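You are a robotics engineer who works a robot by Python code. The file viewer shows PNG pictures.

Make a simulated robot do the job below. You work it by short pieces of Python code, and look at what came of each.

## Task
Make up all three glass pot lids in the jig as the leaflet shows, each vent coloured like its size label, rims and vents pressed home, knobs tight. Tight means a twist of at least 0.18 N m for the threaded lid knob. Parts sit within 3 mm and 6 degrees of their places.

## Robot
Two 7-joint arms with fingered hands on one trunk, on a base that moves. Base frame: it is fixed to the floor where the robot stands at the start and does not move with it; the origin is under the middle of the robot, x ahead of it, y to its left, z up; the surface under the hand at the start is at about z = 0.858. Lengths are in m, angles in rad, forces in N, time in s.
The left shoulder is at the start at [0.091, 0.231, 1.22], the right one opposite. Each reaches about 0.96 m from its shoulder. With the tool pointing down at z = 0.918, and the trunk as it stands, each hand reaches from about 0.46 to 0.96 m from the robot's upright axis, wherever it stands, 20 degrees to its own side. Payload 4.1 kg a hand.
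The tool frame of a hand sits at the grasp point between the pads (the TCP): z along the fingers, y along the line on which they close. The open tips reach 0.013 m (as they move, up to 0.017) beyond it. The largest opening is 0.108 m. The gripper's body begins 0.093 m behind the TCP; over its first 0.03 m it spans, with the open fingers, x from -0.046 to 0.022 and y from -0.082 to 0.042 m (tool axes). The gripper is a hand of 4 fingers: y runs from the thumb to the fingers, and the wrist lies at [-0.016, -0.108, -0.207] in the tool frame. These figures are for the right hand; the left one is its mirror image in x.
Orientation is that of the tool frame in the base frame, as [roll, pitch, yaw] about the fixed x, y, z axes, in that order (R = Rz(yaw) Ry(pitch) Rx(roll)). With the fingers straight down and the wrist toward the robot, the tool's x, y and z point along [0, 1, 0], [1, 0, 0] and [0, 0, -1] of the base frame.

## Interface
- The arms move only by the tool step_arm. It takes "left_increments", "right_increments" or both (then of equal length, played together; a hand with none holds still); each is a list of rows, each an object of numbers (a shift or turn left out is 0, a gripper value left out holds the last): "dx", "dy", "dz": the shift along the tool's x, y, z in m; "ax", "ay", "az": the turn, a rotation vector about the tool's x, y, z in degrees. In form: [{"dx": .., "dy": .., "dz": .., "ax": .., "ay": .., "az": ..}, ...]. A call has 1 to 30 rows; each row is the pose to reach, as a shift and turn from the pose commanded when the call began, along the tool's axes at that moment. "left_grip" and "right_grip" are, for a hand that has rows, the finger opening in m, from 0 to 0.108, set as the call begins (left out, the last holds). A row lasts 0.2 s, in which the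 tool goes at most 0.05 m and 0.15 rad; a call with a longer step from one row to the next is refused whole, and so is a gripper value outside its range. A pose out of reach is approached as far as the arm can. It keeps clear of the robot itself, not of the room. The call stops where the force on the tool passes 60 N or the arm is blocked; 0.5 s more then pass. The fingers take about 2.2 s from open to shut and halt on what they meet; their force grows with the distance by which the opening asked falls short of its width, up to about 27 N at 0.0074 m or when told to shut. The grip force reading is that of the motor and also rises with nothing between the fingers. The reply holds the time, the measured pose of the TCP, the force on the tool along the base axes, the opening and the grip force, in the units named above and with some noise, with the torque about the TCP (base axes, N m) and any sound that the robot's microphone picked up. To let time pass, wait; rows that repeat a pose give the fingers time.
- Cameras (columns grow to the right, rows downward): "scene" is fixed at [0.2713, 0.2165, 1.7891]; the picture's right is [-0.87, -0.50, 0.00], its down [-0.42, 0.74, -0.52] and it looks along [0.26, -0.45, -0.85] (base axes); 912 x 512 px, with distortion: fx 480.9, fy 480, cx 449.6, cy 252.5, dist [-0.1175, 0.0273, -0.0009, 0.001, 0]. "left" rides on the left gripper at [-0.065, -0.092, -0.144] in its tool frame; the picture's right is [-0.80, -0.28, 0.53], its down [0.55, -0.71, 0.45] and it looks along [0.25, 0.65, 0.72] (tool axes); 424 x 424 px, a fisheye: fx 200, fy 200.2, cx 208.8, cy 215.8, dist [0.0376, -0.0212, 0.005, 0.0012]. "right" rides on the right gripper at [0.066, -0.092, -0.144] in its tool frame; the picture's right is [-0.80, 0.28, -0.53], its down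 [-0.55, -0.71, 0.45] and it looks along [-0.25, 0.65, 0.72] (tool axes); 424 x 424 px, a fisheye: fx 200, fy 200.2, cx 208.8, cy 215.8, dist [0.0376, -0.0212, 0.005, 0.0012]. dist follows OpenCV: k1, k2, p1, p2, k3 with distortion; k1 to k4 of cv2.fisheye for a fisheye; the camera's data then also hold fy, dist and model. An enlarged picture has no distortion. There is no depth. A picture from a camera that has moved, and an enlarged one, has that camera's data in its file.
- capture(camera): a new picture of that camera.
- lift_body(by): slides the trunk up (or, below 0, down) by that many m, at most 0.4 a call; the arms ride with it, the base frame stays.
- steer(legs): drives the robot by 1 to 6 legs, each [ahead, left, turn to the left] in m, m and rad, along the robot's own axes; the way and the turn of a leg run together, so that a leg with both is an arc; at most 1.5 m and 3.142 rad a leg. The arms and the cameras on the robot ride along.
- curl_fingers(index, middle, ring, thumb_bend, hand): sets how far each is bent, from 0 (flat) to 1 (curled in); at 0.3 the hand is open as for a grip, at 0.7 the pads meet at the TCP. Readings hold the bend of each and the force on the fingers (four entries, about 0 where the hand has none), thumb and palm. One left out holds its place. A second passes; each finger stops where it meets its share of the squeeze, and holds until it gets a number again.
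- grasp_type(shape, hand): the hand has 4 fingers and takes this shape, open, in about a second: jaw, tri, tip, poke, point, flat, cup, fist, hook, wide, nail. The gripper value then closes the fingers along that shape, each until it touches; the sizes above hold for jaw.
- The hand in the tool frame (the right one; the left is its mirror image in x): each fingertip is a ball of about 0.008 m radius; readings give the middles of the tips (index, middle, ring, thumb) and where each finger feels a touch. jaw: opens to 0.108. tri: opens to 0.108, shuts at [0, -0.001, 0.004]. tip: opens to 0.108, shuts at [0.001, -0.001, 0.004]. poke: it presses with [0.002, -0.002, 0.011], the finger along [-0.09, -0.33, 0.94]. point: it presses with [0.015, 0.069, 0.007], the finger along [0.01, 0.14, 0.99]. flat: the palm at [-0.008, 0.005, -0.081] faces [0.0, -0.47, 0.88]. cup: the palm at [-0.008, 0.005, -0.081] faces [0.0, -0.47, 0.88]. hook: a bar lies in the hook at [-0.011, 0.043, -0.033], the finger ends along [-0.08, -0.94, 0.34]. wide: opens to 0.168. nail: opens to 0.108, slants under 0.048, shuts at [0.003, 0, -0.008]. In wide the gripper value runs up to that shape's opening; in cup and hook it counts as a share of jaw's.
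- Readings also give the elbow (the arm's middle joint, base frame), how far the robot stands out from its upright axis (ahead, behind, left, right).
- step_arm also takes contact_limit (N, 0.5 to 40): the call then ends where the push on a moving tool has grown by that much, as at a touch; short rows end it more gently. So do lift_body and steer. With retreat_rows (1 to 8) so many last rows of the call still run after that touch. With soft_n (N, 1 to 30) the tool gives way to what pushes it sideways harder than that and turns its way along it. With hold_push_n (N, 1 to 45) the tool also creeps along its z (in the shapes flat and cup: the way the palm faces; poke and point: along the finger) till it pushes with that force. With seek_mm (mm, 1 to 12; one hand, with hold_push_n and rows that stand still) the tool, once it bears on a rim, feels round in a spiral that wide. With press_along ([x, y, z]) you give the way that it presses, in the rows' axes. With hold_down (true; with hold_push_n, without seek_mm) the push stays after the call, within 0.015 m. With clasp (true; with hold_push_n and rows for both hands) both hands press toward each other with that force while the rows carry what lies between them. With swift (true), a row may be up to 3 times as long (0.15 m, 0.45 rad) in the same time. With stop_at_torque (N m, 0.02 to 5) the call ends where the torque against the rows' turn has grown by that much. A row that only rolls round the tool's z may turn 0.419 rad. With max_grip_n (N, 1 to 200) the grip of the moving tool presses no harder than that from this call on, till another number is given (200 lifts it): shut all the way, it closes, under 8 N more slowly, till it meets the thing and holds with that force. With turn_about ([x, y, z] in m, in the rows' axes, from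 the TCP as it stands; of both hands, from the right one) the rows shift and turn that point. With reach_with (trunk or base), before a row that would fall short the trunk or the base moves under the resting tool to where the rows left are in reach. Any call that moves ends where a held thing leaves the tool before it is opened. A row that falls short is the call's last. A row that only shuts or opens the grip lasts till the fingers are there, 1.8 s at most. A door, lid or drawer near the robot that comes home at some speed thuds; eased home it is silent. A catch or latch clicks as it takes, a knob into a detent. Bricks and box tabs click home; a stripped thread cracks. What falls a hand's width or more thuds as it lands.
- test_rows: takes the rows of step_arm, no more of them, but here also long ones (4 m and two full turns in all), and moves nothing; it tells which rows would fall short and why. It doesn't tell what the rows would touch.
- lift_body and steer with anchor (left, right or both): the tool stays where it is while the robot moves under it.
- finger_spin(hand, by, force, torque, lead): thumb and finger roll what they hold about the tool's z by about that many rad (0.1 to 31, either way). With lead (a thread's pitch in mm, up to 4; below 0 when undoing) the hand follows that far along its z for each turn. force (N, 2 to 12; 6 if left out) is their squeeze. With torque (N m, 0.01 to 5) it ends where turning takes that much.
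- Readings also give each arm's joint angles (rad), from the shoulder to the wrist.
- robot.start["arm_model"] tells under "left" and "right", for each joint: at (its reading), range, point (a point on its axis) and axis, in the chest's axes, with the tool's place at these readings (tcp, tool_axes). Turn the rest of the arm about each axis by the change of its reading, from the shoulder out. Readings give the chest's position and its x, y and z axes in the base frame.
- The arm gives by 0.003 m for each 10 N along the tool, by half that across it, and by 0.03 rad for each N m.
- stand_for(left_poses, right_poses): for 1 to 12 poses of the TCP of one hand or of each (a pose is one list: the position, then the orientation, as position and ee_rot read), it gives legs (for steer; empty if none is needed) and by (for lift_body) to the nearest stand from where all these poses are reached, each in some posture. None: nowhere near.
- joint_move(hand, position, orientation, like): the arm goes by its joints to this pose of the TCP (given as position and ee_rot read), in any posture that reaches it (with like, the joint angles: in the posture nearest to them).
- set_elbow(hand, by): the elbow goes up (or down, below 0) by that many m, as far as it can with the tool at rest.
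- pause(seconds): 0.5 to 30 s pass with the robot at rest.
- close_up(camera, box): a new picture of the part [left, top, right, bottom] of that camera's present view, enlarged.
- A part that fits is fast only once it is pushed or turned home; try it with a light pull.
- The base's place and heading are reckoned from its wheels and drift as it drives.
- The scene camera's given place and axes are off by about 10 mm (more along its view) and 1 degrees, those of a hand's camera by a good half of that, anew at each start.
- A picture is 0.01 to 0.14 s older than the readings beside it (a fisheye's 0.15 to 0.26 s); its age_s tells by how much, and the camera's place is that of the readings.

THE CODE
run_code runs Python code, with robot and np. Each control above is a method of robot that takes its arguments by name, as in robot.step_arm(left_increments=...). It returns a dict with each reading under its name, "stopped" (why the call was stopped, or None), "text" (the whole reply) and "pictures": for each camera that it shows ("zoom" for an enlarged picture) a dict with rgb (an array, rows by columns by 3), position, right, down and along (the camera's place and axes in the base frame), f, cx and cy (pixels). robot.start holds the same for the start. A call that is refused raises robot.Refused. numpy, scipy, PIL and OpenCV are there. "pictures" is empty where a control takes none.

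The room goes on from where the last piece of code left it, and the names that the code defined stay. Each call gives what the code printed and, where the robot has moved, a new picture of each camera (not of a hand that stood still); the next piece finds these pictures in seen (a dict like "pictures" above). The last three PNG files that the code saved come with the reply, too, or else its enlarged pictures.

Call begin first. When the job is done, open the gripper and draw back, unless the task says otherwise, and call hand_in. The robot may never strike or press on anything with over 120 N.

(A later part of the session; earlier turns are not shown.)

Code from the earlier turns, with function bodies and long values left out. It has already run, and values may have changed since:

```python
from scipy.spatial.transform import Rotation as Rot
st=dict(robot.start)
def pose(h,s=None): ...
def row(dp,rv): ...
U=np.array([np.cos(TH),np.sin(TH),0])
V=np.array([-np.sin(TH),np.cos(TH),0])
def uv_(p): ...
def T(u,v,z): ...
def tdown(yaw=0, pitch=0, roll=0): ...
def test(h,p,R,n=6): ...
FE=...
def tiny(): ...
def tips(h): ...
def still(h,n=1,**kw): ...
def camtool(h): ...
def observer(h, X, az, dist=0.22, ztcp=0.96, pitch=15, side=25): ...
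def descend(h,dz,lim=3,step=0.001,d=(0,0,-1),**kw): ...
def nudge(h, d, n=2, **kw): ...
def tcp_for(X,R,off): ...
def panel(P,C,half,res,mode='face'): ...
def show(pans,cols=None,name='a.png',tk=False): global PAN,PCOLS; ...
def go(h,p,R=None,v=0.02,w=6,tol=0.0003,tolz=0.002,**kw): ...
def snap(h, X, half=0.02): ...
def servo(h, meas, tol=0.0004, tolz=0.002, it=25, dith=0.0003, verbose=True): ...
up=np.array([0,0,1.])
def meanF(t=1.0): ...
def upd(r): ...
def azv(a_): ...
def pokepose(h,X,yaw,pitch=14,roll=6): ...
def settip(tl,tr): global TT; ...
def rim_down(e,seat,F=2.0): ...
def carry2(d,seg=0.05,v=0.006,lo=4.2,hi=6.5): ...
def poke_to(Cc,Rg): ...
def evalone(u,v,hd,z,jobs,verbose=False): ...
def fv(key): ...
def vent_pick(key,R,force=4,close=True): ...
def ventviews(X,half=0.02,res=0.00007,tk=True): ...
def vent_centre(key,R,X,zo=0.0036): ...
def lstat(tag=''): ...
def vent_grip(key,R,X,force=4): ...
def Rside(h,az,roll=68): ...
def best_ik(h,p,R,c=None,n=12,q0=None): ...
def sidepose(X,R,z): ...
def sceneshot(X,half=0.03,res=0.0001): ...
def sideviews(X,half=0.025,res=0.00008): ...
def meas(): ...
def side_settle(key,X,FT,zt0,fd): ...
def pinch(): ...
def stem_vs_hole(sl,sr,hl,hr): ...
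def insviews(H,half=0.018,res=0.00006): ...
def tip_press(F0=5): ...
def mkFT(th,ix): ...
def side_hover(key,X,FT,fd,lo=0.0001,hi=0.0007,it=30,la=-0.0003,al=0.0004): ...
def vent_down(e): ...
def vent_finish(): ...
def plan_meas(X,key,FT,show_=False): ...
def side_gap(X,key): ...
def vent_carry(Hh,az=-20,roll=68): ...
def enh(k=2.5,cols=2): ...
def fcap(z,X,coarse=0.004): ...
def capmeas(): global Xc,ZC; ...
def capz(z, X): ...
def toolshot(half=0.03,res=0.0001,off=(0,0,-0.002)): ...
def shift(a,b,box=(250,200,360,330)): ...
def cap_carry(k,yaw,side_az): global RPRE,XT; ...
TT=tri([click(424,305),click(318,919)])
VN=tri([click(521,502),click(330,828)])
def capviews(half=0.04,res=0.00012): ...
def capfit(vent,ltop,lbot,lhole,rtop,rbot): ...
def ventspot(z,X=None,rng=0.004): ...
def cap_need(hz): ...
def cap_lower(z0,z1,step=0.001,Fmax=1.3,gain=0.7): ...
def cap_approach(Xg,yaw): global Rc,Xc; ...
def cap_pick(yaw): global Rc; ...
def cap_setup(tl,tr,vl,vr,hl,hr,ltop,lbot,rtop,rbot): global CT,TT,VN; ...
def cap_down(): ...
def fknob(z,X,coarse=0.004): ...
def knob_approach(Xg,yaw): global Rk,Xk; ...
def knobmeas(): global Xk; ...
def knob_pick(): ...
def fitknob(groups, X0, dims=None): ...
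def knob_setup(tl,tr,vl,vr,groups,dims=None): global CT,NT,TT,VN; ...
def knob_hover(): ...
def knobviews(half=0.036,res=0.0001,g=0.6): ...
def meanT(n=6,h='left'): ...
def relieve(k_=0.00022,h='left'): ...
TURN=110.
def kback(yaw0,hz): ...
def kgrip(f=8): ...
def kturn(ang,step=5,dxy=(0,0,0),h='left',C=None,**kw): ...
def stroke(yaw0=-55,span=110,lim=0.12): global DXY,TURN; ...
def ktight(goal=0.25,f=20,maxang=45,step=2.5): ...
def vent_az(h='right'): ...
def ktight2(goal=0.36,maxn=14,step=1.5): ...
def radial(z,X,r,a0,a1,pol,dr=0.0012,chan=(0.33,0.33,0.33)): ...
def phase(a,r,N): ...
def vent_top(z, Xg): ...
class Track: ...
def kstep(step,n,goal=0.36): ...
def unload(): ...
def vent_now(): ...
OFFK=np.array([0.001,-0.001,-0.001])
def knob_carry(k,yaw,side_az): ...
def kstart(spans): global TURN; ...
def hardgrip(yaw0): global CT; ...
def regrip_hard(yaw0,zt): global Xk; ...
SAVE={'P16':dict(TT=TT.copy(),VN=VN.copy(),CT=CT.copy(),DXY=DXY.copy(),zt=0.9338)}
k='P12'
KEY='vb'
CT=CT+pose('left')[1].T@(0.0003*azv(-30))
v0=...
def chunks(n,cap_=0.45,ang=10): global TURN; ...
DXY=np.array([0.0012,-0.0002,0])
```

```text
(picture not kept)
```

```python
regrip_hard(-80,0.9286); chunks(7,0.45); tiny()
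```

```text
unloaded [ 0.007 -0.033  0.03 ] [-0.3 -1.1  3.4]
servo 3 [[-1.8, 3.5, 2.5], [0.6, -1.9, -1.5]] ... [[0.6, -1.9, -1.5], [0.3, -0.1, 0.5]]
vent [102.5  31.5  44.6]
[12.3, 12.0, 0.1, 0.1, 24.8, 0.1] [[-0.0086, 0.017, 0.0033], [0.0086, 0.0178, 0.0038], None, [0.0028, -0.0199, 0.0027]]
unloaded [ 0.007 -0.003 -0.017] [-0.6  0.6  3.9]
1447 t0 0.05 T1 0.14 held 0.050 Txy [-0.06 -0.01] F [-0.1 -1.2  2.7] vent [97.3 32.4 45.4] 
1457 t0 0.02 T1 0.12 held 0.083 Txy [-0.04  0.02] F [-0.1 -1.4  2.9] vent [95.3 32.  44.3] 
1467 t0 0.10 T1 0.25 held 0.273 Txy [-0.06  0.01] F [-1.2 -1.7  3.1] vent [94.7 33.2 43.3] 
1477 t0 0.25 T1 0.33 held 0.290 Txy [-0.04  0.03] F [ 1.7 -2.2  2.9] vent [92.2 33.3 42.2] 
1487 t0 0.29 T1 0.37 held 0.260 Txy [-0.02  0.03] F [ 0.1 -0.2  4. ] vent [93.6 33.8 45.5] 
1496 t0 0.30 T1 0.36 held 0.343 Txy [-0.04  0.04] F [-0.7 -1.   3.2] vent [92.1 33.9 52.1] 
1506 t0 0.31 T1 0.39 held 0.397 Txy [-0.03 -0.  ] F [-0.2  0.4  4. ] vent [88.5 31.9 51.5]
at 3846 s; pictures: scene, t.png
```

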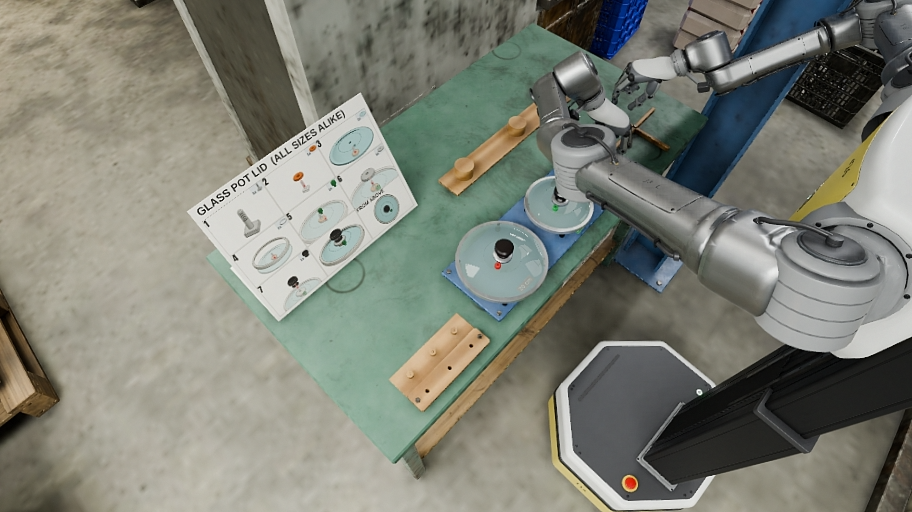

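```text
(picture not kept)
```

```python
def rock(steps,lim=0.17):
    R1=pose('left')[1]
    for s in steps:
        p,R=pose('left'); ax=R.T@np.array([0,0,-1.]); c=CT-ax*(CT@ax); n=2
        r=upd(robot.step_arm(left_increments=[row([0,0,0],ax*s*(j+1)/n) for j in range(n)],turn_about=[float(x) for x in c])); T1=st['left_wrist_torque'][2]
        Tm,Fm=meanT(2); v=np.mean([vent_now()[1] for j in range(2)])
        print('%.1f T1 %.2f held %.3f'%(-np.degrees(Rot.from_matrix(pose('left')[1]@R1.T).as_rotvec()[2]),T1,Tm[2]),'Txy',Tm[:2].round(2),'F',Fm.round(1),'vent %.1f'%v)
        if s<0 and Tm[2]<-lim: return
        if s>0 and Tm[2]>lim+0.08: return
unload(); print(vent_now()[1]); rock([-2.5]*8,0.13); print('cw'); rock([2.5]*10,0.15); tiny()
```

```text
unloaded [-0.023  0.02   0.04 ] [-1.4 -1.4  3. ]
89.10658588055793
-2.6 T1 -0.04 held -0.030 Txy [-0.06  0.  ] F [ 0.  -0.8  3.4] vent 90.9
-5.0 T1 -0.09 held -0.075 Txy [ 0. -0.] F [ 0.1 -0.2  3.9] vent 92.7
-7.4 T1 -0.09 held -0.085 Txy [ 0.   -0.02] F [-1.2  1.2  3.2] vent 97.1
-10.1 T1 -0.14 held -0.130 Txy [-0.02  0.01] F [-1.7 -2.   2.3] vent 98.5
-12.4 T1 -0.21 held -0.205 Txy [-0.02  0.  ] F [-1.6 -1.1  3.1] vent 98.5
cw
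2.1 T1 -0.03 held -0.020 Txy [-0.01 -0.04] F [-0.3 -0.4  2.9] vent 98.8
4.3 T1 0.06 held 0.070 Txy [ 0.02 -0.01] F [-1.  -1.4  3.4] vent 98.0
7.2 T1 0.05 held 0.040 Txy [-0.02 -0.01] F [-0.3 -0.3  1.4] vent 96.2
9.6 T1 0.08 held 0.005 Txy [-0.02 -0.01] F [ 0.8 -1.3  1. ] vent 93.6
11.6 T1 0.07 held 0.060 Txy [-0.   -0.01] F [ 0.9 -0.2  2.9] vent 91.2
14.1 T1 0.23 held 0.185 Txy [0.02 0.  ] F [-0.4  0.5  2.9] vent 90.7
16.6 T1 0.32 held 0.310 Txy [ 0. -0.] F [-0.6  1.5  0.9] vent 91.4
at 3888 s; pictures: scene, t.png
```

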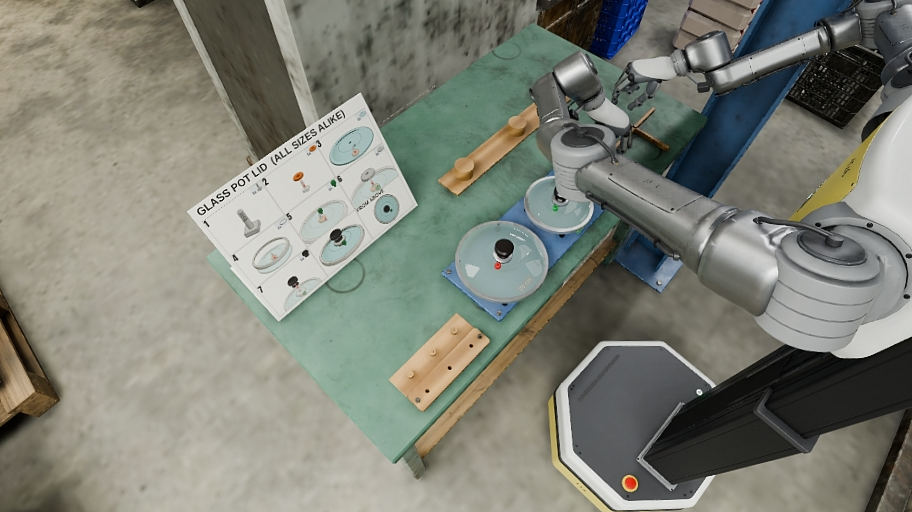

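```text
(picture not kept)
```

```python
SAVE['P12']=dict(TT=TT.copy(),VN=VN.copy(),CT=CT.copy(),DXY=DXY.copy(),zt=0.9286)
unload(); rock([-2.0,-2.0],0.13); unload(); relieve(0.00015); still('left',2,grip=0.056); nudge('left',[0,0,0.06],8)
go('left',T(0.55,-0.2,0.995),tdown(-60,0.5),tol=0,v=0.02,w=5); print(st['left_joint angles'])
X=FE['P12']+0.005*up; show([panel(snap('right',X,0.09),X,0.08,0.00022)])
```

```text
unloaded [-0.007  0.04  -0.013] [-0.8  0.2  0.8]
-1.7 T1 0.01 held 0.055 Txy [-0.02  0.02] F [ 0.2 -0.4  0.7] vent 94.7
-3.7 T1 -0.04 held -0.075 Txy [ 0.02 -0.02] F [ 0.2 -2.1  3. ] vent 95.5
unloaded [-0.02   0.043  0.017] [0.3 0.4 0.5]
[0.93, 1.155, -1.213, 1.73, -1.553, 0.644, 2.782]
at 3913 s; pictures: scene, left, a.png
```

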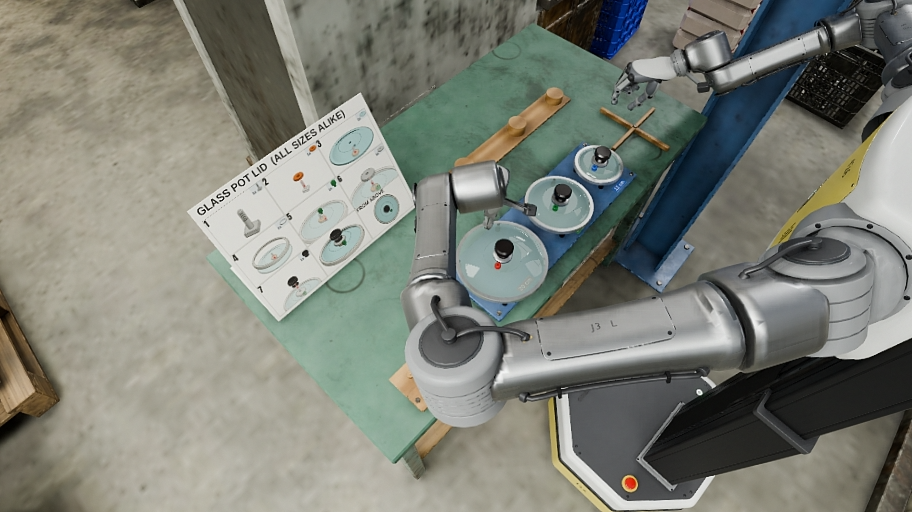

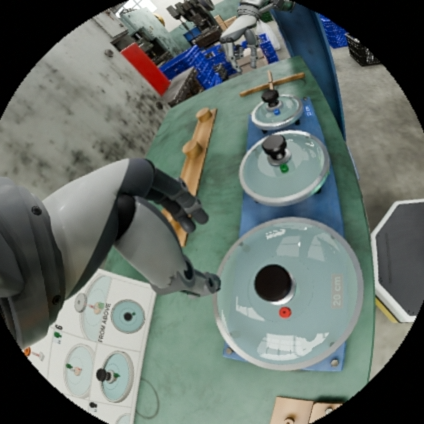

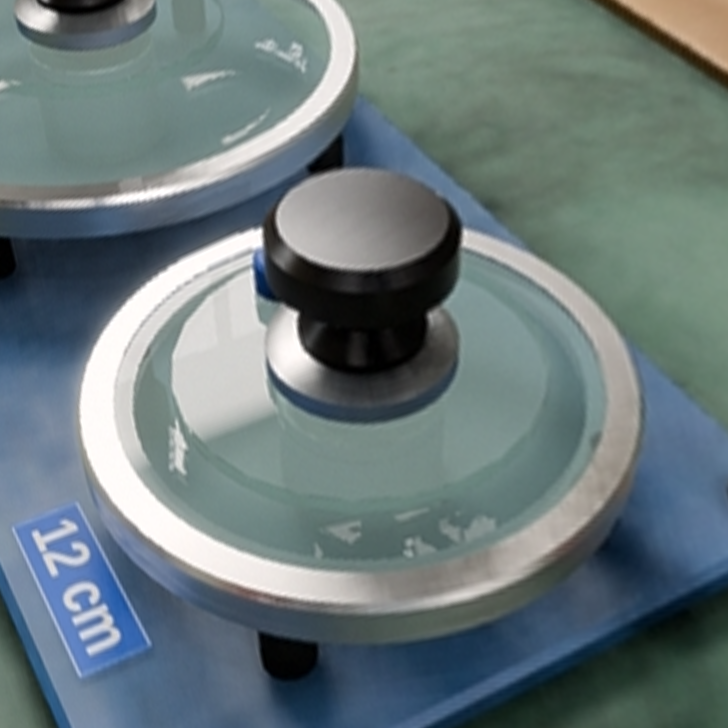

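```python
def load(k_):
    global TT,VN,CT,DXY,KEY,k
    k=k_; S=SAVE[k]; TT,VN,CT,DXY=S['TT'].copy(),S['VN'].copy(),S['CT'].copy(),S['DXY'].copy(); KEY={'P20':'vr','P16':'vg','P12':'vb'}[k]; return S['zt']
def goto_knob(yaw0,zt):
    global Xk
    still('left',1,grip=0.056); R=tdown(yaw0,0.5); Xk=np.r_[TT[:2],TT[2]-0.0086+0.0265]
    go('left',np.r_[tcp_for(Xk,R,OFFK)[:2],0.99],R,tol=0,v=0.02,w=5)
    go('left',np.r_[tcp_for(Xk,R,OFFK)[:2],zt+0.025],R,tol=0,v=0.012)
    z=snap('left',Xk,0.04); Y,r1,q1=fknob(z,Xk,0.004); print('knob',uv_(Y),q1); assert np.linalg.norm(Y-Xk)<0.004
    go('left',np.r_[tcp_for(Y,R,OFFK)[:2],zt],R,tol=0,v=0.008,contact_limit=3)
    def m():
        z=snap('left',Xk,0.035); Y,r1,q1=fknob(z,Xk,0.003); n=tcp_for(Y,z['R'],OFFK)-z['tcp']; n[2]=zt-z['tcp'][2]
        assert np.linalg.norm(Y-Xk)<0.004; return n
    servo('left',m,tol=0.0006,tolz=0.0008,it=8)
    still('left',4,grip=0.0,max_grip_n=27); upd(robot.pause(seconds=3)); relieve(0.00015); still('left',3,hold_push_n=3); print(st['left_finger forces'],st['left_touch']); unload()
upd(robot.set_elbow(hand='left',by=-0.06))
zt_=load('P20'); goto_knob(-62,zt_); print(st['left_joint angles'],uv_(np.array(st['left_elbow'])))
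go('right',np.r_[pose('right')[0][:2],1.0],tol=0); upd(robot.grasp_type(shape='poke',hand='right'))
XP=np.r_[(TT+0.080*azv(225))[:2],0.891]; pr,Rr=pokepose('right',XP,40); test('right',pr,Rr); print(uv_(pr+Rr@camtool('right')[0]),uv_(pose('left')[0]+pose('left')[1]@camtool('left')[0]))
go('right',np.r_[(pr-0.06*V-0.02*U)[:2],1.0],Rr,tol=0,v=0.02,contact_limit=8); print(uv_(np.array(st['right_elbow'])))
z=snap('right',TT-0.02*up,0.12); show([panel(z,np.r_[TT[:2],0.888],0.11,0.0003,'top')],tk=True)
```

```text
knob [ 0.4942 -0.1772  0.9381] 0.7166666666666667
servo 8 [[1.2, -0.2, -1.4], [-1.5, 1.0, 1.8]] ... [[-0.5, 0.4, -1.0], [-0.4, 0.1, 0.7]]
[13.8, 13.5, 0.0, 0.0, 26.9, 0.0] [[-0.0066, 0.0177, 0.0044], [0.0092, 0.0177, 0.0044], None, [0.0028, -0.0199, 0.003]]
unloaded [-0.007 -0.027  0.013] [0.4 0.7 3.8]
[0.564, 1.112, -0.911, 1.796, -1.731, 0.724, 2.705] [0.2521 0.1798 1.2175]
[ 0.4334 -0.2405  0.9028] every row is in reach | q [ 0.66  0.37 -1.46  1.89 -0.07 -0.95  1.17] 0.0 elb [ 0.28 -0.7   1.07]
[ 0.3023 -0.2852  1.028 ] [ 0.3809 -0.1178  1.084 ]
[ 0.299  -0.7623  1.1224]
at 3957 s; pictures: scene, right, left, a.png
```

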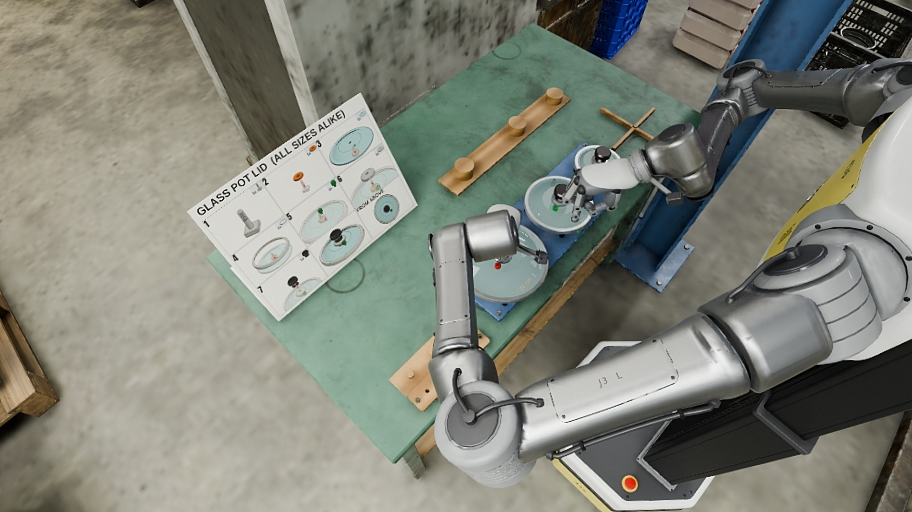

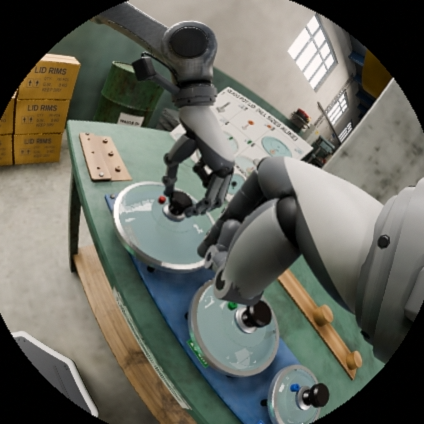

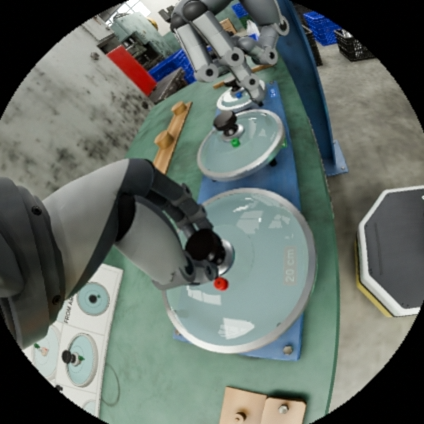

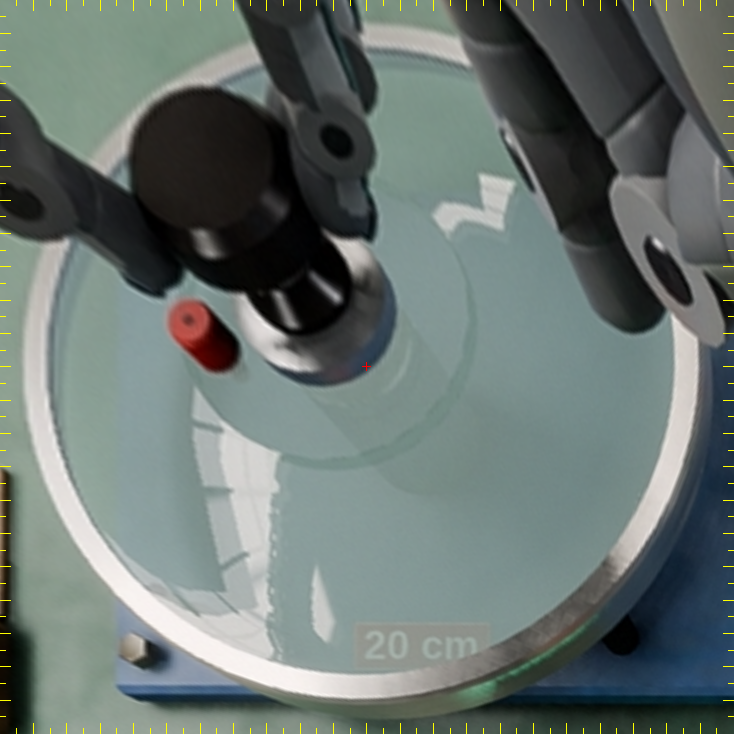

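```python
XP=np.r_[(TT+0.076*azv(206))[:2],0.893]; pr,Rr=pokepose('right',XP,40)
go('right',pr+[0,0,0.05]-0.02*V-0.02*U,Rr,tol=0,v=0.012,contact_limit=4)
go('right',pr+[0,0,0.008],Rr,tol=0,v=0.008,contact_limit=3); print(st['stopped'])
descend('right',0.016,2,step=0.001); print(uv_(tips('right')[0]),st['right_touch'])
for i in range(8):
    FL,FR=meanF(0.5); print(FR.round(1),FL.round(1))
    if FR[2]>7: break
    nudge('right',[0,0,-min(0.001,(8-FR[2])*0.0003)],1)
print(st['right_touch'],st['right_finger forces'],np.round(vent_now()[1:],1))
X=TT-0.01*up; show([panel(snap('right',X,0.1),X,0.08,0.00025),panel(snap('left',X,0.1),X+0.03*azv(206),0.08,0.00025)],2)
```

```text
None
right p [ 0.3688 -0.2999  0.9051] rot [166.3  -6.  118.8] F [-1.4, -0.3, -0.2] T [-0.03, 0.02, -0.01] w 0.0001 gf 0.0 ff [0.1, 0.0, 0.0, 0.0, 0.0, 0.0] | stop: stopped in row 9 (right hand): the force on the tool changed by as much as was asked; the commanded pose now lies on the row's line, as far along as the tool got
   moved [ 0.4 -0.4 -5.4]
[ 0.4245 -0.209   0.9014] [[0.0003, -0.0062, 0.0084], None, None, None]
[ 0.4 -0.1 -0.3] [-0.8 -0.8  0.2]
[-0.   0.1  1. ] [-1.1 -1.3  0.4]
[-0.8  0.4  2.8] [-0.8 -1.5  0.4]
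[-1.8 -0.8  5.2] [-0.5 -1.   0.3]
[-4.3 -2.5  8.8] [ 0.4 -0.6  0.1]
[[-0.0031, 0.0019, 0.0091], None, None, None] [9.9, 0.0, 0.0, 0.0, 0.0, 0.0] [112.2  30.4  52.9]
at 3973 s; pictures: scene, right, a.png
```

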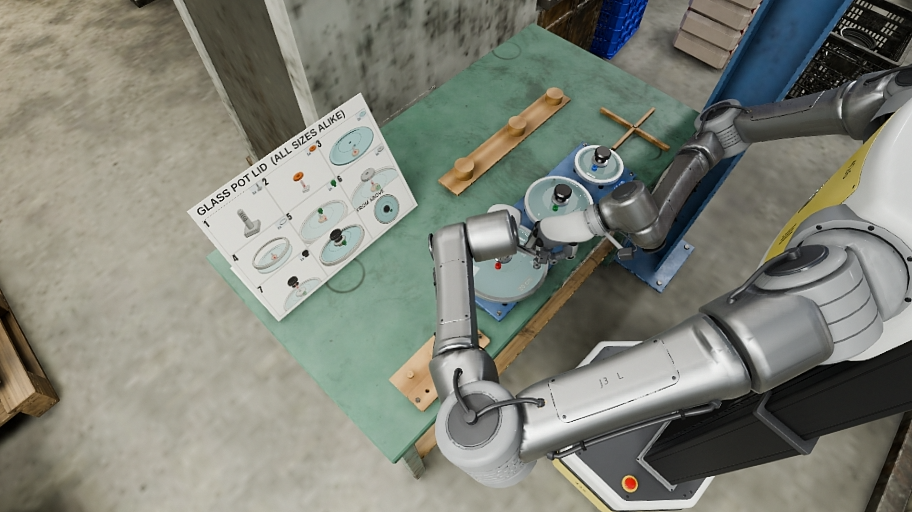

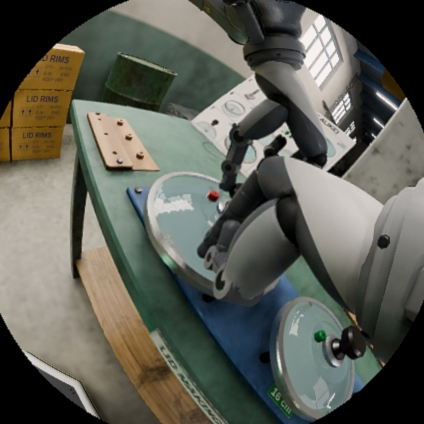

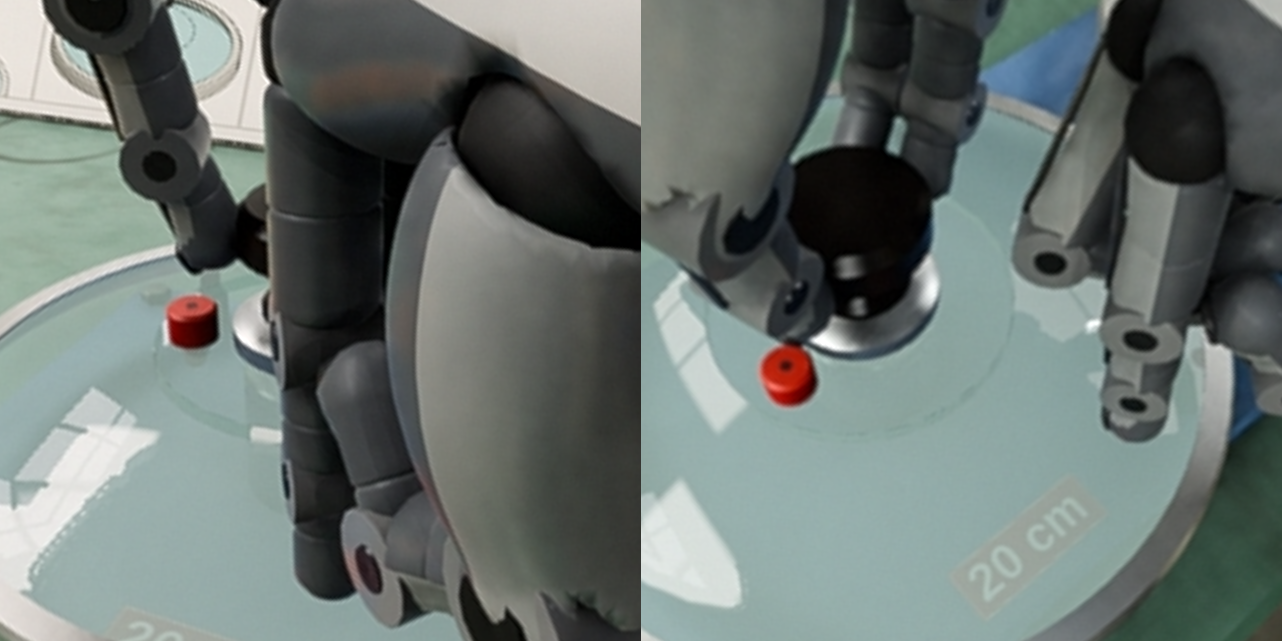

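```python
def rock2(s,n,lim):
    R1=pose('left')[1]
    for i in range(n):
        p,R=pose('left'); ax=R.T@np.array([0,0,-1.]); c=CT-ax*(CT@ax)
        r=upd(robot.step_arm(left_increments=[row([0,0,0],ax*s)],turn_about=[float(x) for x in c])); T1=st['left_wrist_torque'][2]
        Tm,Fm=meanT(2); FR=np.array(st['right_mean force']); v=vent_now()[1]; Tz=(T1+2*Tm[2])/3
        print('%.1f Tz %.3f'%(-np.degrees(Rot.from_matrix(pose('left')[1]@R1.T).as_rotvec()[2]),Tz),'F',Fm.round(1),'right T %.2f Fz %.1f'%(np.cross(tips('right')[0]-TT,FR)[2],FR[2]),'vent %.1f'%v)
        if Tz*np.sign(s)>lim or r['stopped'] or st['heard']: return
rock2(-1.5,9,0.27); print('cw'); rock2(1.5,16,0.36); tiny()
```

```text
-1.5 Tz 0.023 F [-2.   1.2 -0.1] right T 0.00 Fz 6.3 vent 112.0
-2.7 Tz -0.097 F [-0.5 -0.2  1.5] right T 0.04 Fz 7.2 vent 110.9
-4.1 Tz -0.233 F [1.6 0.5 2. ] right T 0.01 Fz 9.2 vent 110.5
-5.7 Tz -0.200 F [0.4 0.2 3. ] right T 0.03 Fz 2.6 vent 114.0
-6.9 Tz -0.190 F [2.  2.6 0.3] right T 0.05 Fz 6.9 vent 113.2
-8.4 Tz -0.267 F [1.6 0.8 1.8] right T 0.11 Fz 8.1 vent 114.8
-10.0 Tz -0.320 F [2.  1.7 2.1] right T 0.10 Fz 8.2 vent 115.9
cw
1.1 Tz -0.143 F [1.2 0.9 1.8] right T 0.11 Fz 7.8 vent 114.7
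2.8 Tz -0.027 F [ 0.1 -0.1  1.9] right T 0.10 Fz 7.9 vent 114.3
3.8 Tz 0.040 F [-0.1 -0.4 -0.1] right T 0.12 Fz 8.3 vent 115.5
5.3 Tz 0.183 F [-2.6 -0.9  0.1] right T 0.07 Fz 8.2 vent 115.0
6.6 Tz 0.263 F [-2.6 -1.3  0.1] right T 0.06 Fz 8.1 vent 111.4
8.1 Tz 0.367 F [-4.   0.2 -0.1] right T -0.01 Fz 8.6 vent 111.1
at 4003 s; pictures: scene, t.png
```

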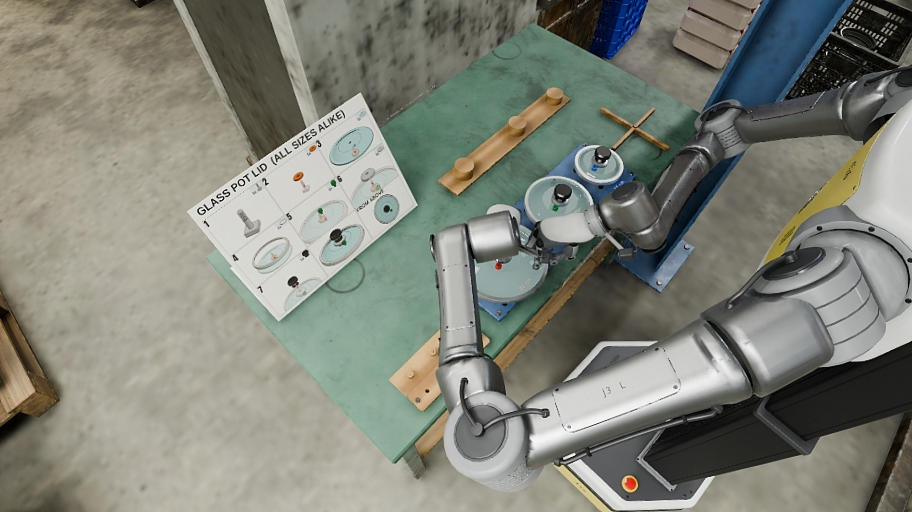

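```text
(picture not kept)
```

```python
unload(); nudge('right',[0,0,0.012],4); nudge('right',0.05*up-0.02*V-0.03*U,5)
p,R=observer('right',FE['P20'],65,0.24,1.0); go('right',p-0.02*V,R,tol=0,v=0.02,w=5,contact_limit=8); upd(robot.grasp_type(shape='tip',hand='right')); still('right',1,grip=0.03)
relieve(0.00015); still('left',3,hold_push_n=3); TURN=0; st['heard']=None
chunks(8,0.63); tiny()
```

```text
unloaded [0.03  0.003 0.01 ] [-2.6  2.3  1. ]
9 t0 0.01 T1 0.24 held 0.220 Txy [0.01 0.  ] F [-6.3  2.9  4.5] vent [104.2  30.4  57.2] 
19 t0 0.15 T1 0.43 held 0.373 Txy [-0.02 -0.01] F [-3.   1.4  1.1] vent [99.  31.3 52.6] 
29 t0 0.30 T1 0.43 held 0.373 Txy [-0.05  0.  ] F [1.  1.  0.3] vent [93.5 31.3 55.9] 
38 t0 0.30 T1 0.34 held 0.277 Txy [-0.03  0.02] F [-1.   2.1  3. ] vent [88.1 31.2 55.5] 
48 t0 0.18 T1 0.39 held 0.307 Txy [-0. -0.] F [0.1 1.6 3.2] vent [80.2 31.7 50.4] 
58 t0 0.24 T1 0.45 held 0.403 Txy [-0.01 -0.  ] F [1.8 2.  1.1] vent [76.5 31.4 53.3] 
67 t0 0.34 T1 0.54 held 0.460 Txy [-0.08  0.05] F [-1.5 -1.   3.6] vent [72.  32.2 57.7] 
77 t0 0.39 T1 0.56 held 0.430 Txy [-0.05  0.02] F [ 2.1 -3.5 -0. ] vent [64.5 31.7 56.3]
at 4082 s; pictures: scene, right, left, t.png
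```

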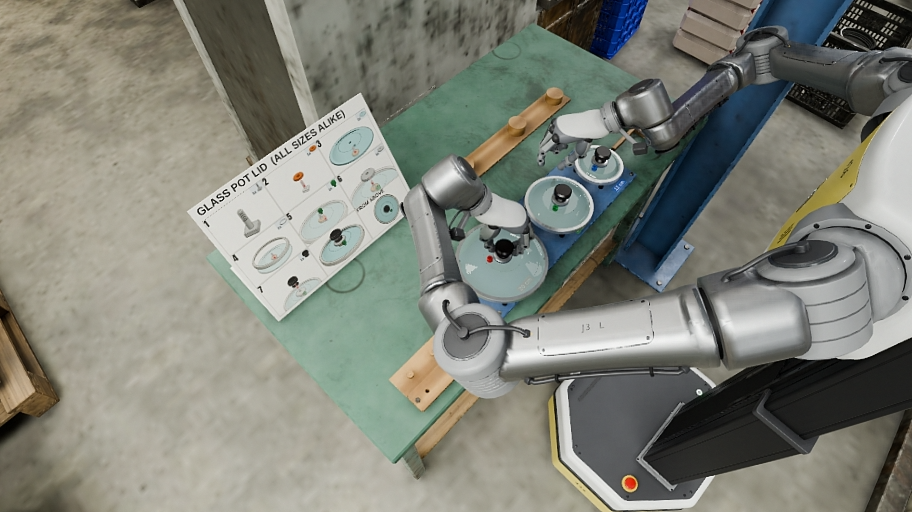

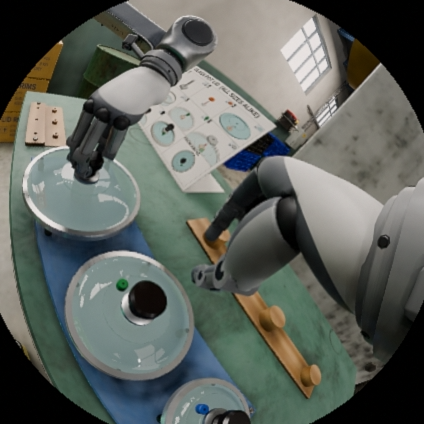

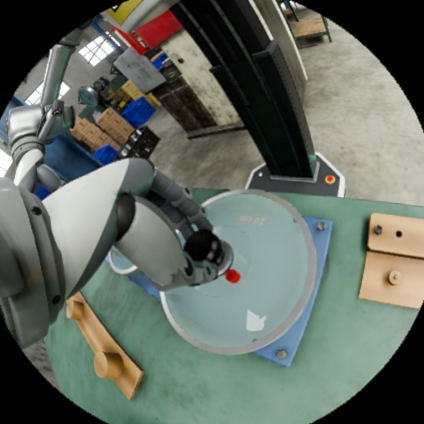

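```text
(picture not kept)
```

```python
st['heard']=None
unload(); rock([-2,-2],0.13); unload(); relieve(0.00015); still('left',2,grip=0.056); nudge('left',[0,0,0.06],8)
print(uv_(pose('left')[0]),uv_(pose('right')[0]), st['left_joint angles'], st['right_elbow'], uv_(st['right_elbow']))
```

```text
unloaded [ 0.007 -0.017  0.027] [ 0.  -1.3 -0.2]
-2.0 T1 -0.03 held -0.040 Txy [-0.02 -0.02] F [ 0.7 -1.6  0.3] vent 68.6
-3.8 T1 -0.10 held -0.125 Txy [-0.04  0.  ] F [-0.8  1.1  2.4] vent 69.1
unloaded [-0.003  0.017 -0.047] [-3.3  0.2  2.1]
[ 0.4918 -0.1765  0.9969] [ 0.5352 -0.3802  0.9994] [0.782, 0.948, -0.908, 1.504, -1.278, 1.473, 1.511] [0.119, -0.8632, 1.1757] [ 0.3059 -0.8159  1.1757]
at 4109 s; pictures: scene, left, 7170_zoom.png, 7175_zoom.png, 7177_zoom.png
```

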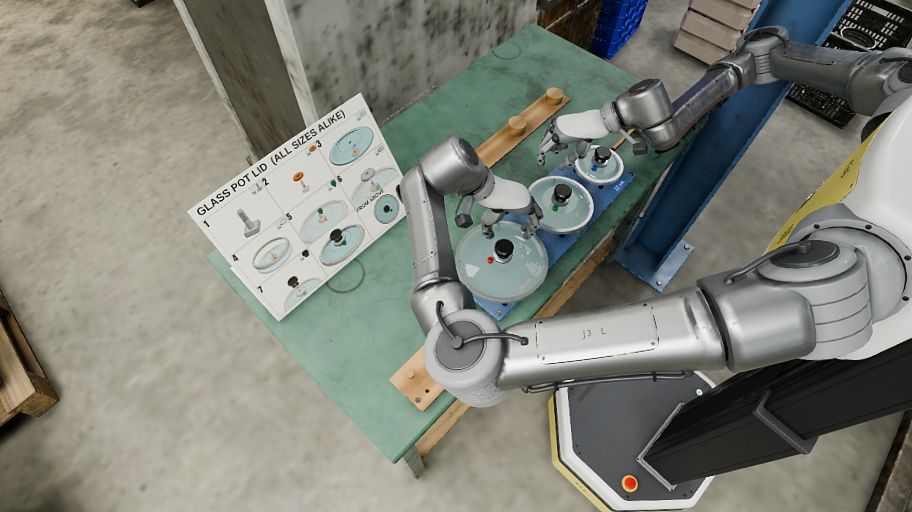

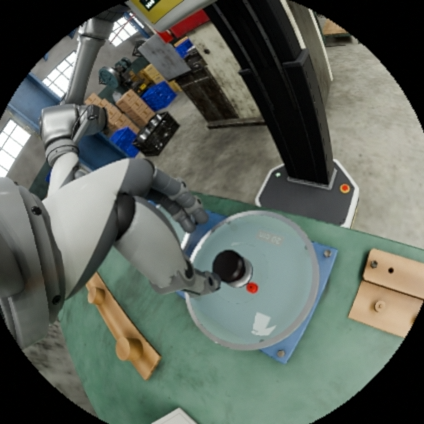

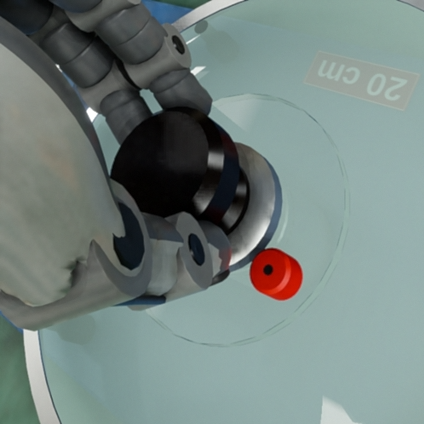

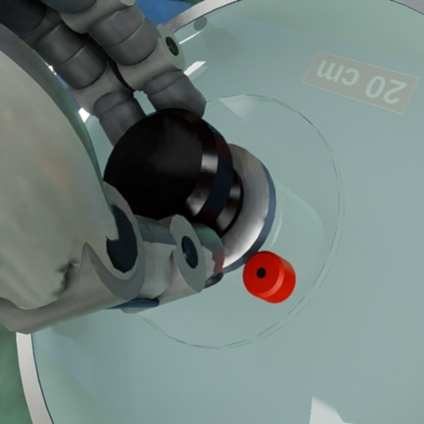

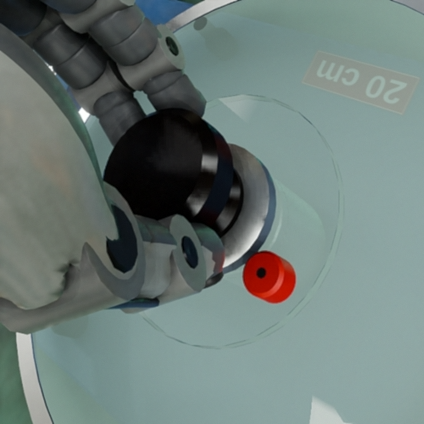

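```python
r=robot.close_up(camera='scene',box=[180,85,420,325])
r=robot.close_up(camera='scene',box=[330,150,420,240])
r=robot.close_up(camera='scene',box=[270,210,380,320])
```

```text
at 4109 s; pictures: 7198_zoom.png, 7199_zoom.png, 7200_zoom.png
```

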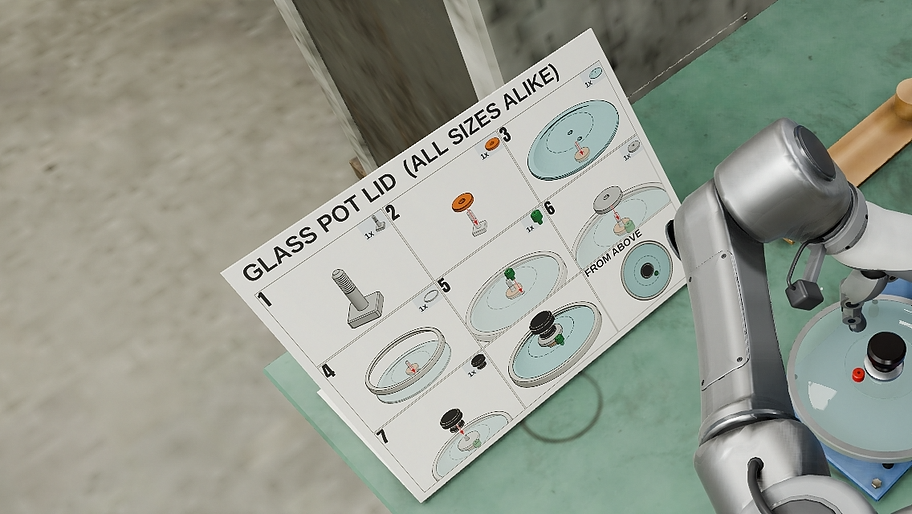

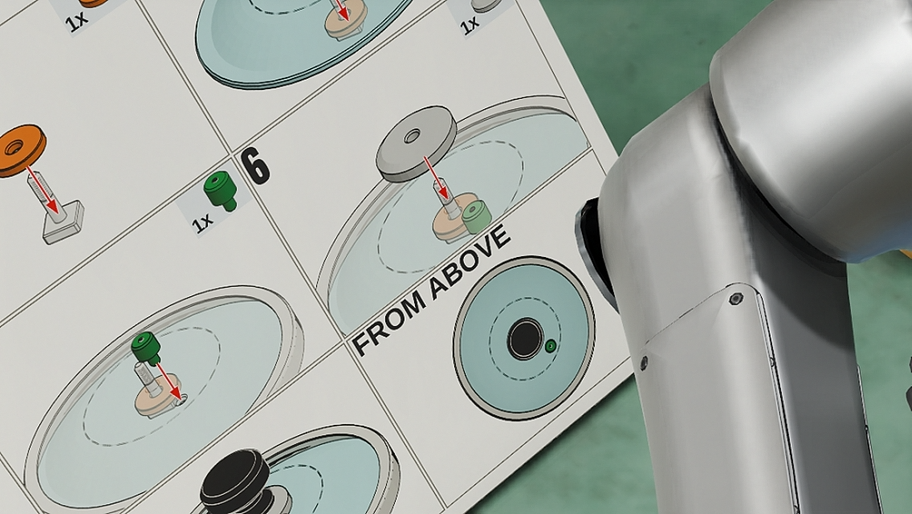

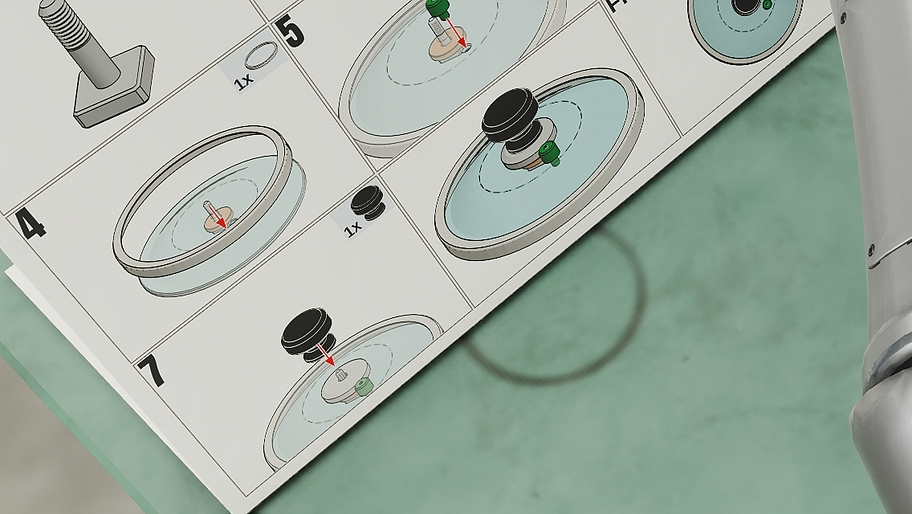

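```python
p,R=observer('right',FE['P12'],60,0.2,1.0)
print(uv_(p), uv_(pose('right')[0]), np.degrees(Rot.from_matrix(pose('right')[1].T@R).magnitude()))
print(test('right',p,R))
```

```text
[ 0.5374 -0.7087  1.    ] [ 0.5352 -0.3802  0.9994] 5.1565481763473855
[ 0.5374 -0.7087  1.    ] every row is in reach | q [ 0.69  1.43 -1.32  1.98  0.3  -0.14  1.  ] 0.0 elb [ 0.15 -0.97  1.32]
None
at 4109 s; pictures: scene
```

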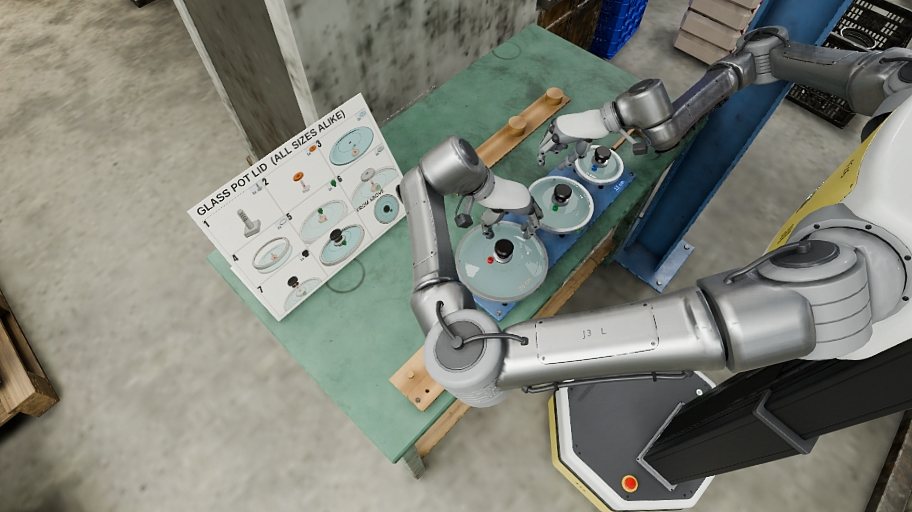

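```python
p1,R1_=observer('right',FE['P12'],60,0.2,1.0); p0,R0_=pose('right')
for s in (0.25,0.5,0.7,0.85,1.0):
    Rs=R0_@Rot.from_rotvec(Rot.from_matrix(R0_.T@R1_).as_rotvec()*s).as_matrix()
    r=go('right',p0+(p1-p0)*s,Rs,tol=0,v=0.025)
    e=uv_(st['right_elbow']); print(s,uv_(pose('right')[0]),e,r['stopped'])
    if r['stopped'] or e[1]<-0.95: break
```

```text
0.25 [ 0.5352 -0.4616  0.9994] [ 0.271  -0.8782  1.207 ] None
0.5 [ 0.5343 -0.5451  0.9981] [ 0.2184 -0.9229  1.2383] None
0.7 [ 0.5377 -0.6108  1.0006] [ 0.1895 -0.9477  1.2757] None
0.85 [ 0.5385 -0.6596  1.0009] [ 0.1645 -0.9644  1.2957] None
at 4115 s; pictures: scene, right
```

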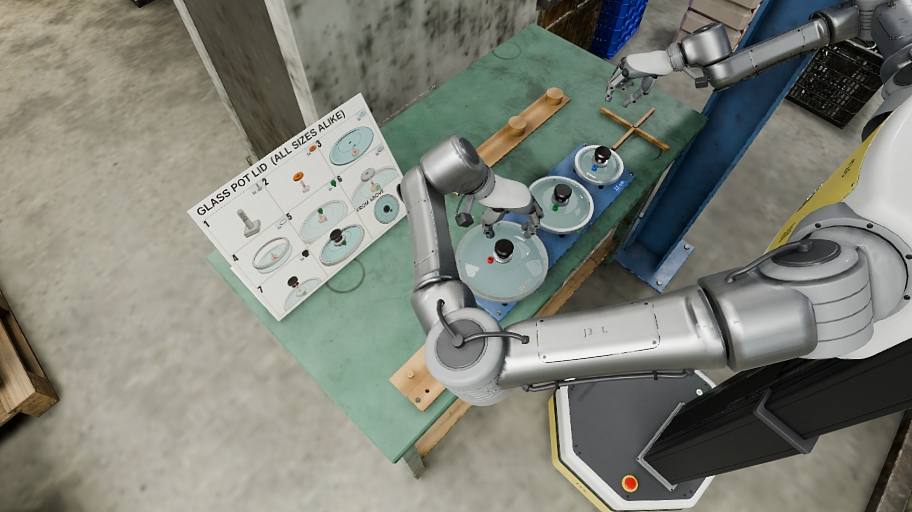

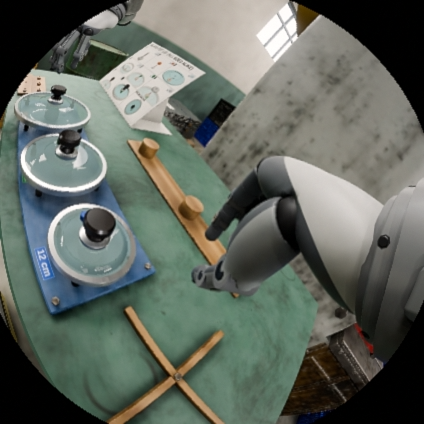

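```python
zt_=load('P16'); print(zt_,uv_(TT))
R=tdown(-68,0.5); Xk=np.r_[TT[:2],TT[2]-0.0086+0.0265]
test('left',np.r_[tcp_for(Xk,R,OFFK)[:2],0.99],R)
st['heard']=None
goto_knob(-68,zt_)
print(st['left_joint angles'],uv_(pose('left')[0]),st['left_gripper_width'])
```

```text
0.9338 [ 0.4921 -0.3876  0.9168]
[ 0.4916 -0.3889  0.99  ] every row is in reach | q [ 0.64  0.51 -0.65  1.8  -2.17  1.27  2.94] 0.0 elb [0.32 0.   1.1 ]
knob [ 0.4926 -0.3878  0.9347] 0.425
servo 8 [[-3.1, 0.9, 0.3], [1.0, -0.3, -0.8]] ... [[-0.4, -0.3, 0.8], [-0.9, -1.5, -0.9]]
[14.5, 12.9, 0.1, 0.0, 25.3, 0.0] [[-0.0083, 0.0181, 0.003], [0.0086, 0.0194, 0.0036], None, [0.0022, -0.0188, 0.0031]]
unloaded [-0.027 -0.003  0.007] [-1.8 -1.8  3.7]
[0.55, 0.483, -0.651, 1.735, -2.232, 1.189, 2.854] [ 0.4941 -0.3871  0.9352] 0.0282
at 4142 s; pictures: scene, left, 7232_zoom.png, 7235_zoom.png, 7238_zoom.png
```

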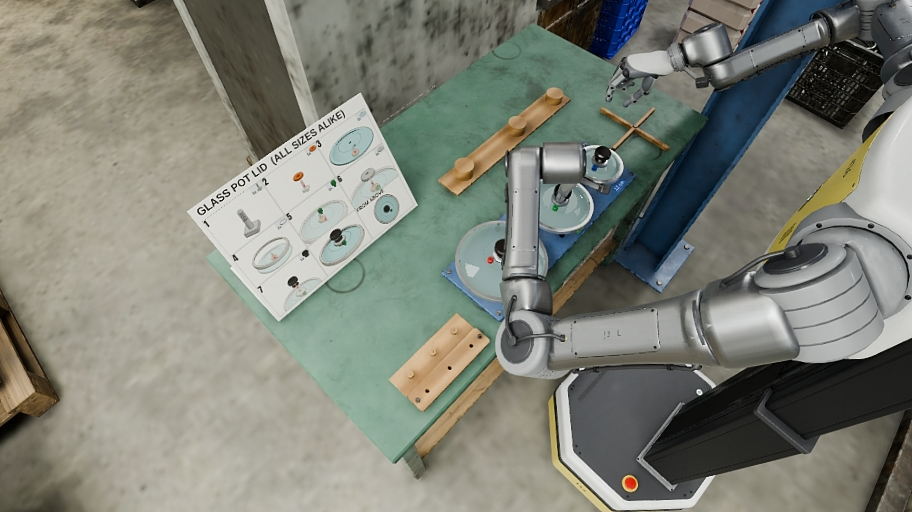

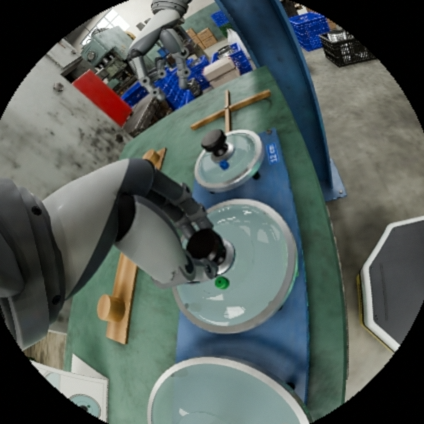

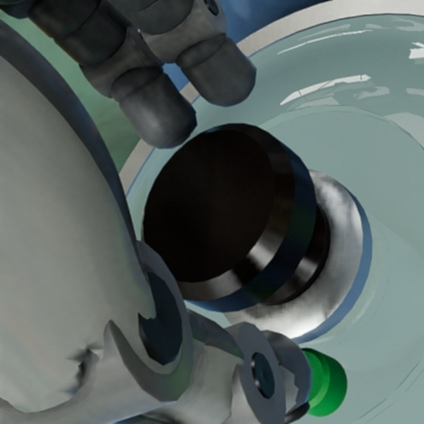

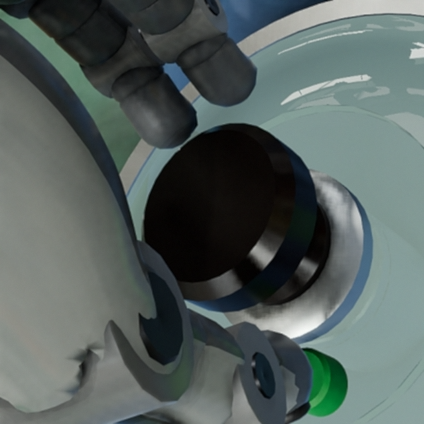

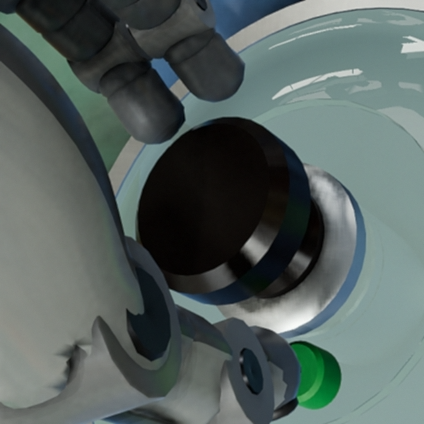

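```python
TURN=0; st['heard']=None
chunks(5,0.57)
print(st['left_joint angles'])
```

```text
9 t0 -0.01 T1 0.36 held 0.320 Txy [ 0.01 -0.01] F [0.6 2.1 4.3] vent [97.6 31.  38.4] 
19 t0 0.15 T1 0.59 held 0.527 Txy [-0.09 -0.02] F [-0.4  0.2  2.8] vent [96.8 31.2 41. ] 
25 t0 0.55 T1 0.41 held 0.387 Txy [-0.09  0.  ] F [ 2.1 -2.1  0.5] vent [96.4 32.1 40.5] stopped in row 9 (left hand): the torque grew by the amount asked; the
[0.635, 0.482, -0.703, 1.546, -1.902, 1.229, 2.325]
at 4160 s; pictures: scene, left, 7259_zoom.png, 7268_zoom.png, 7276_zoom.png
```

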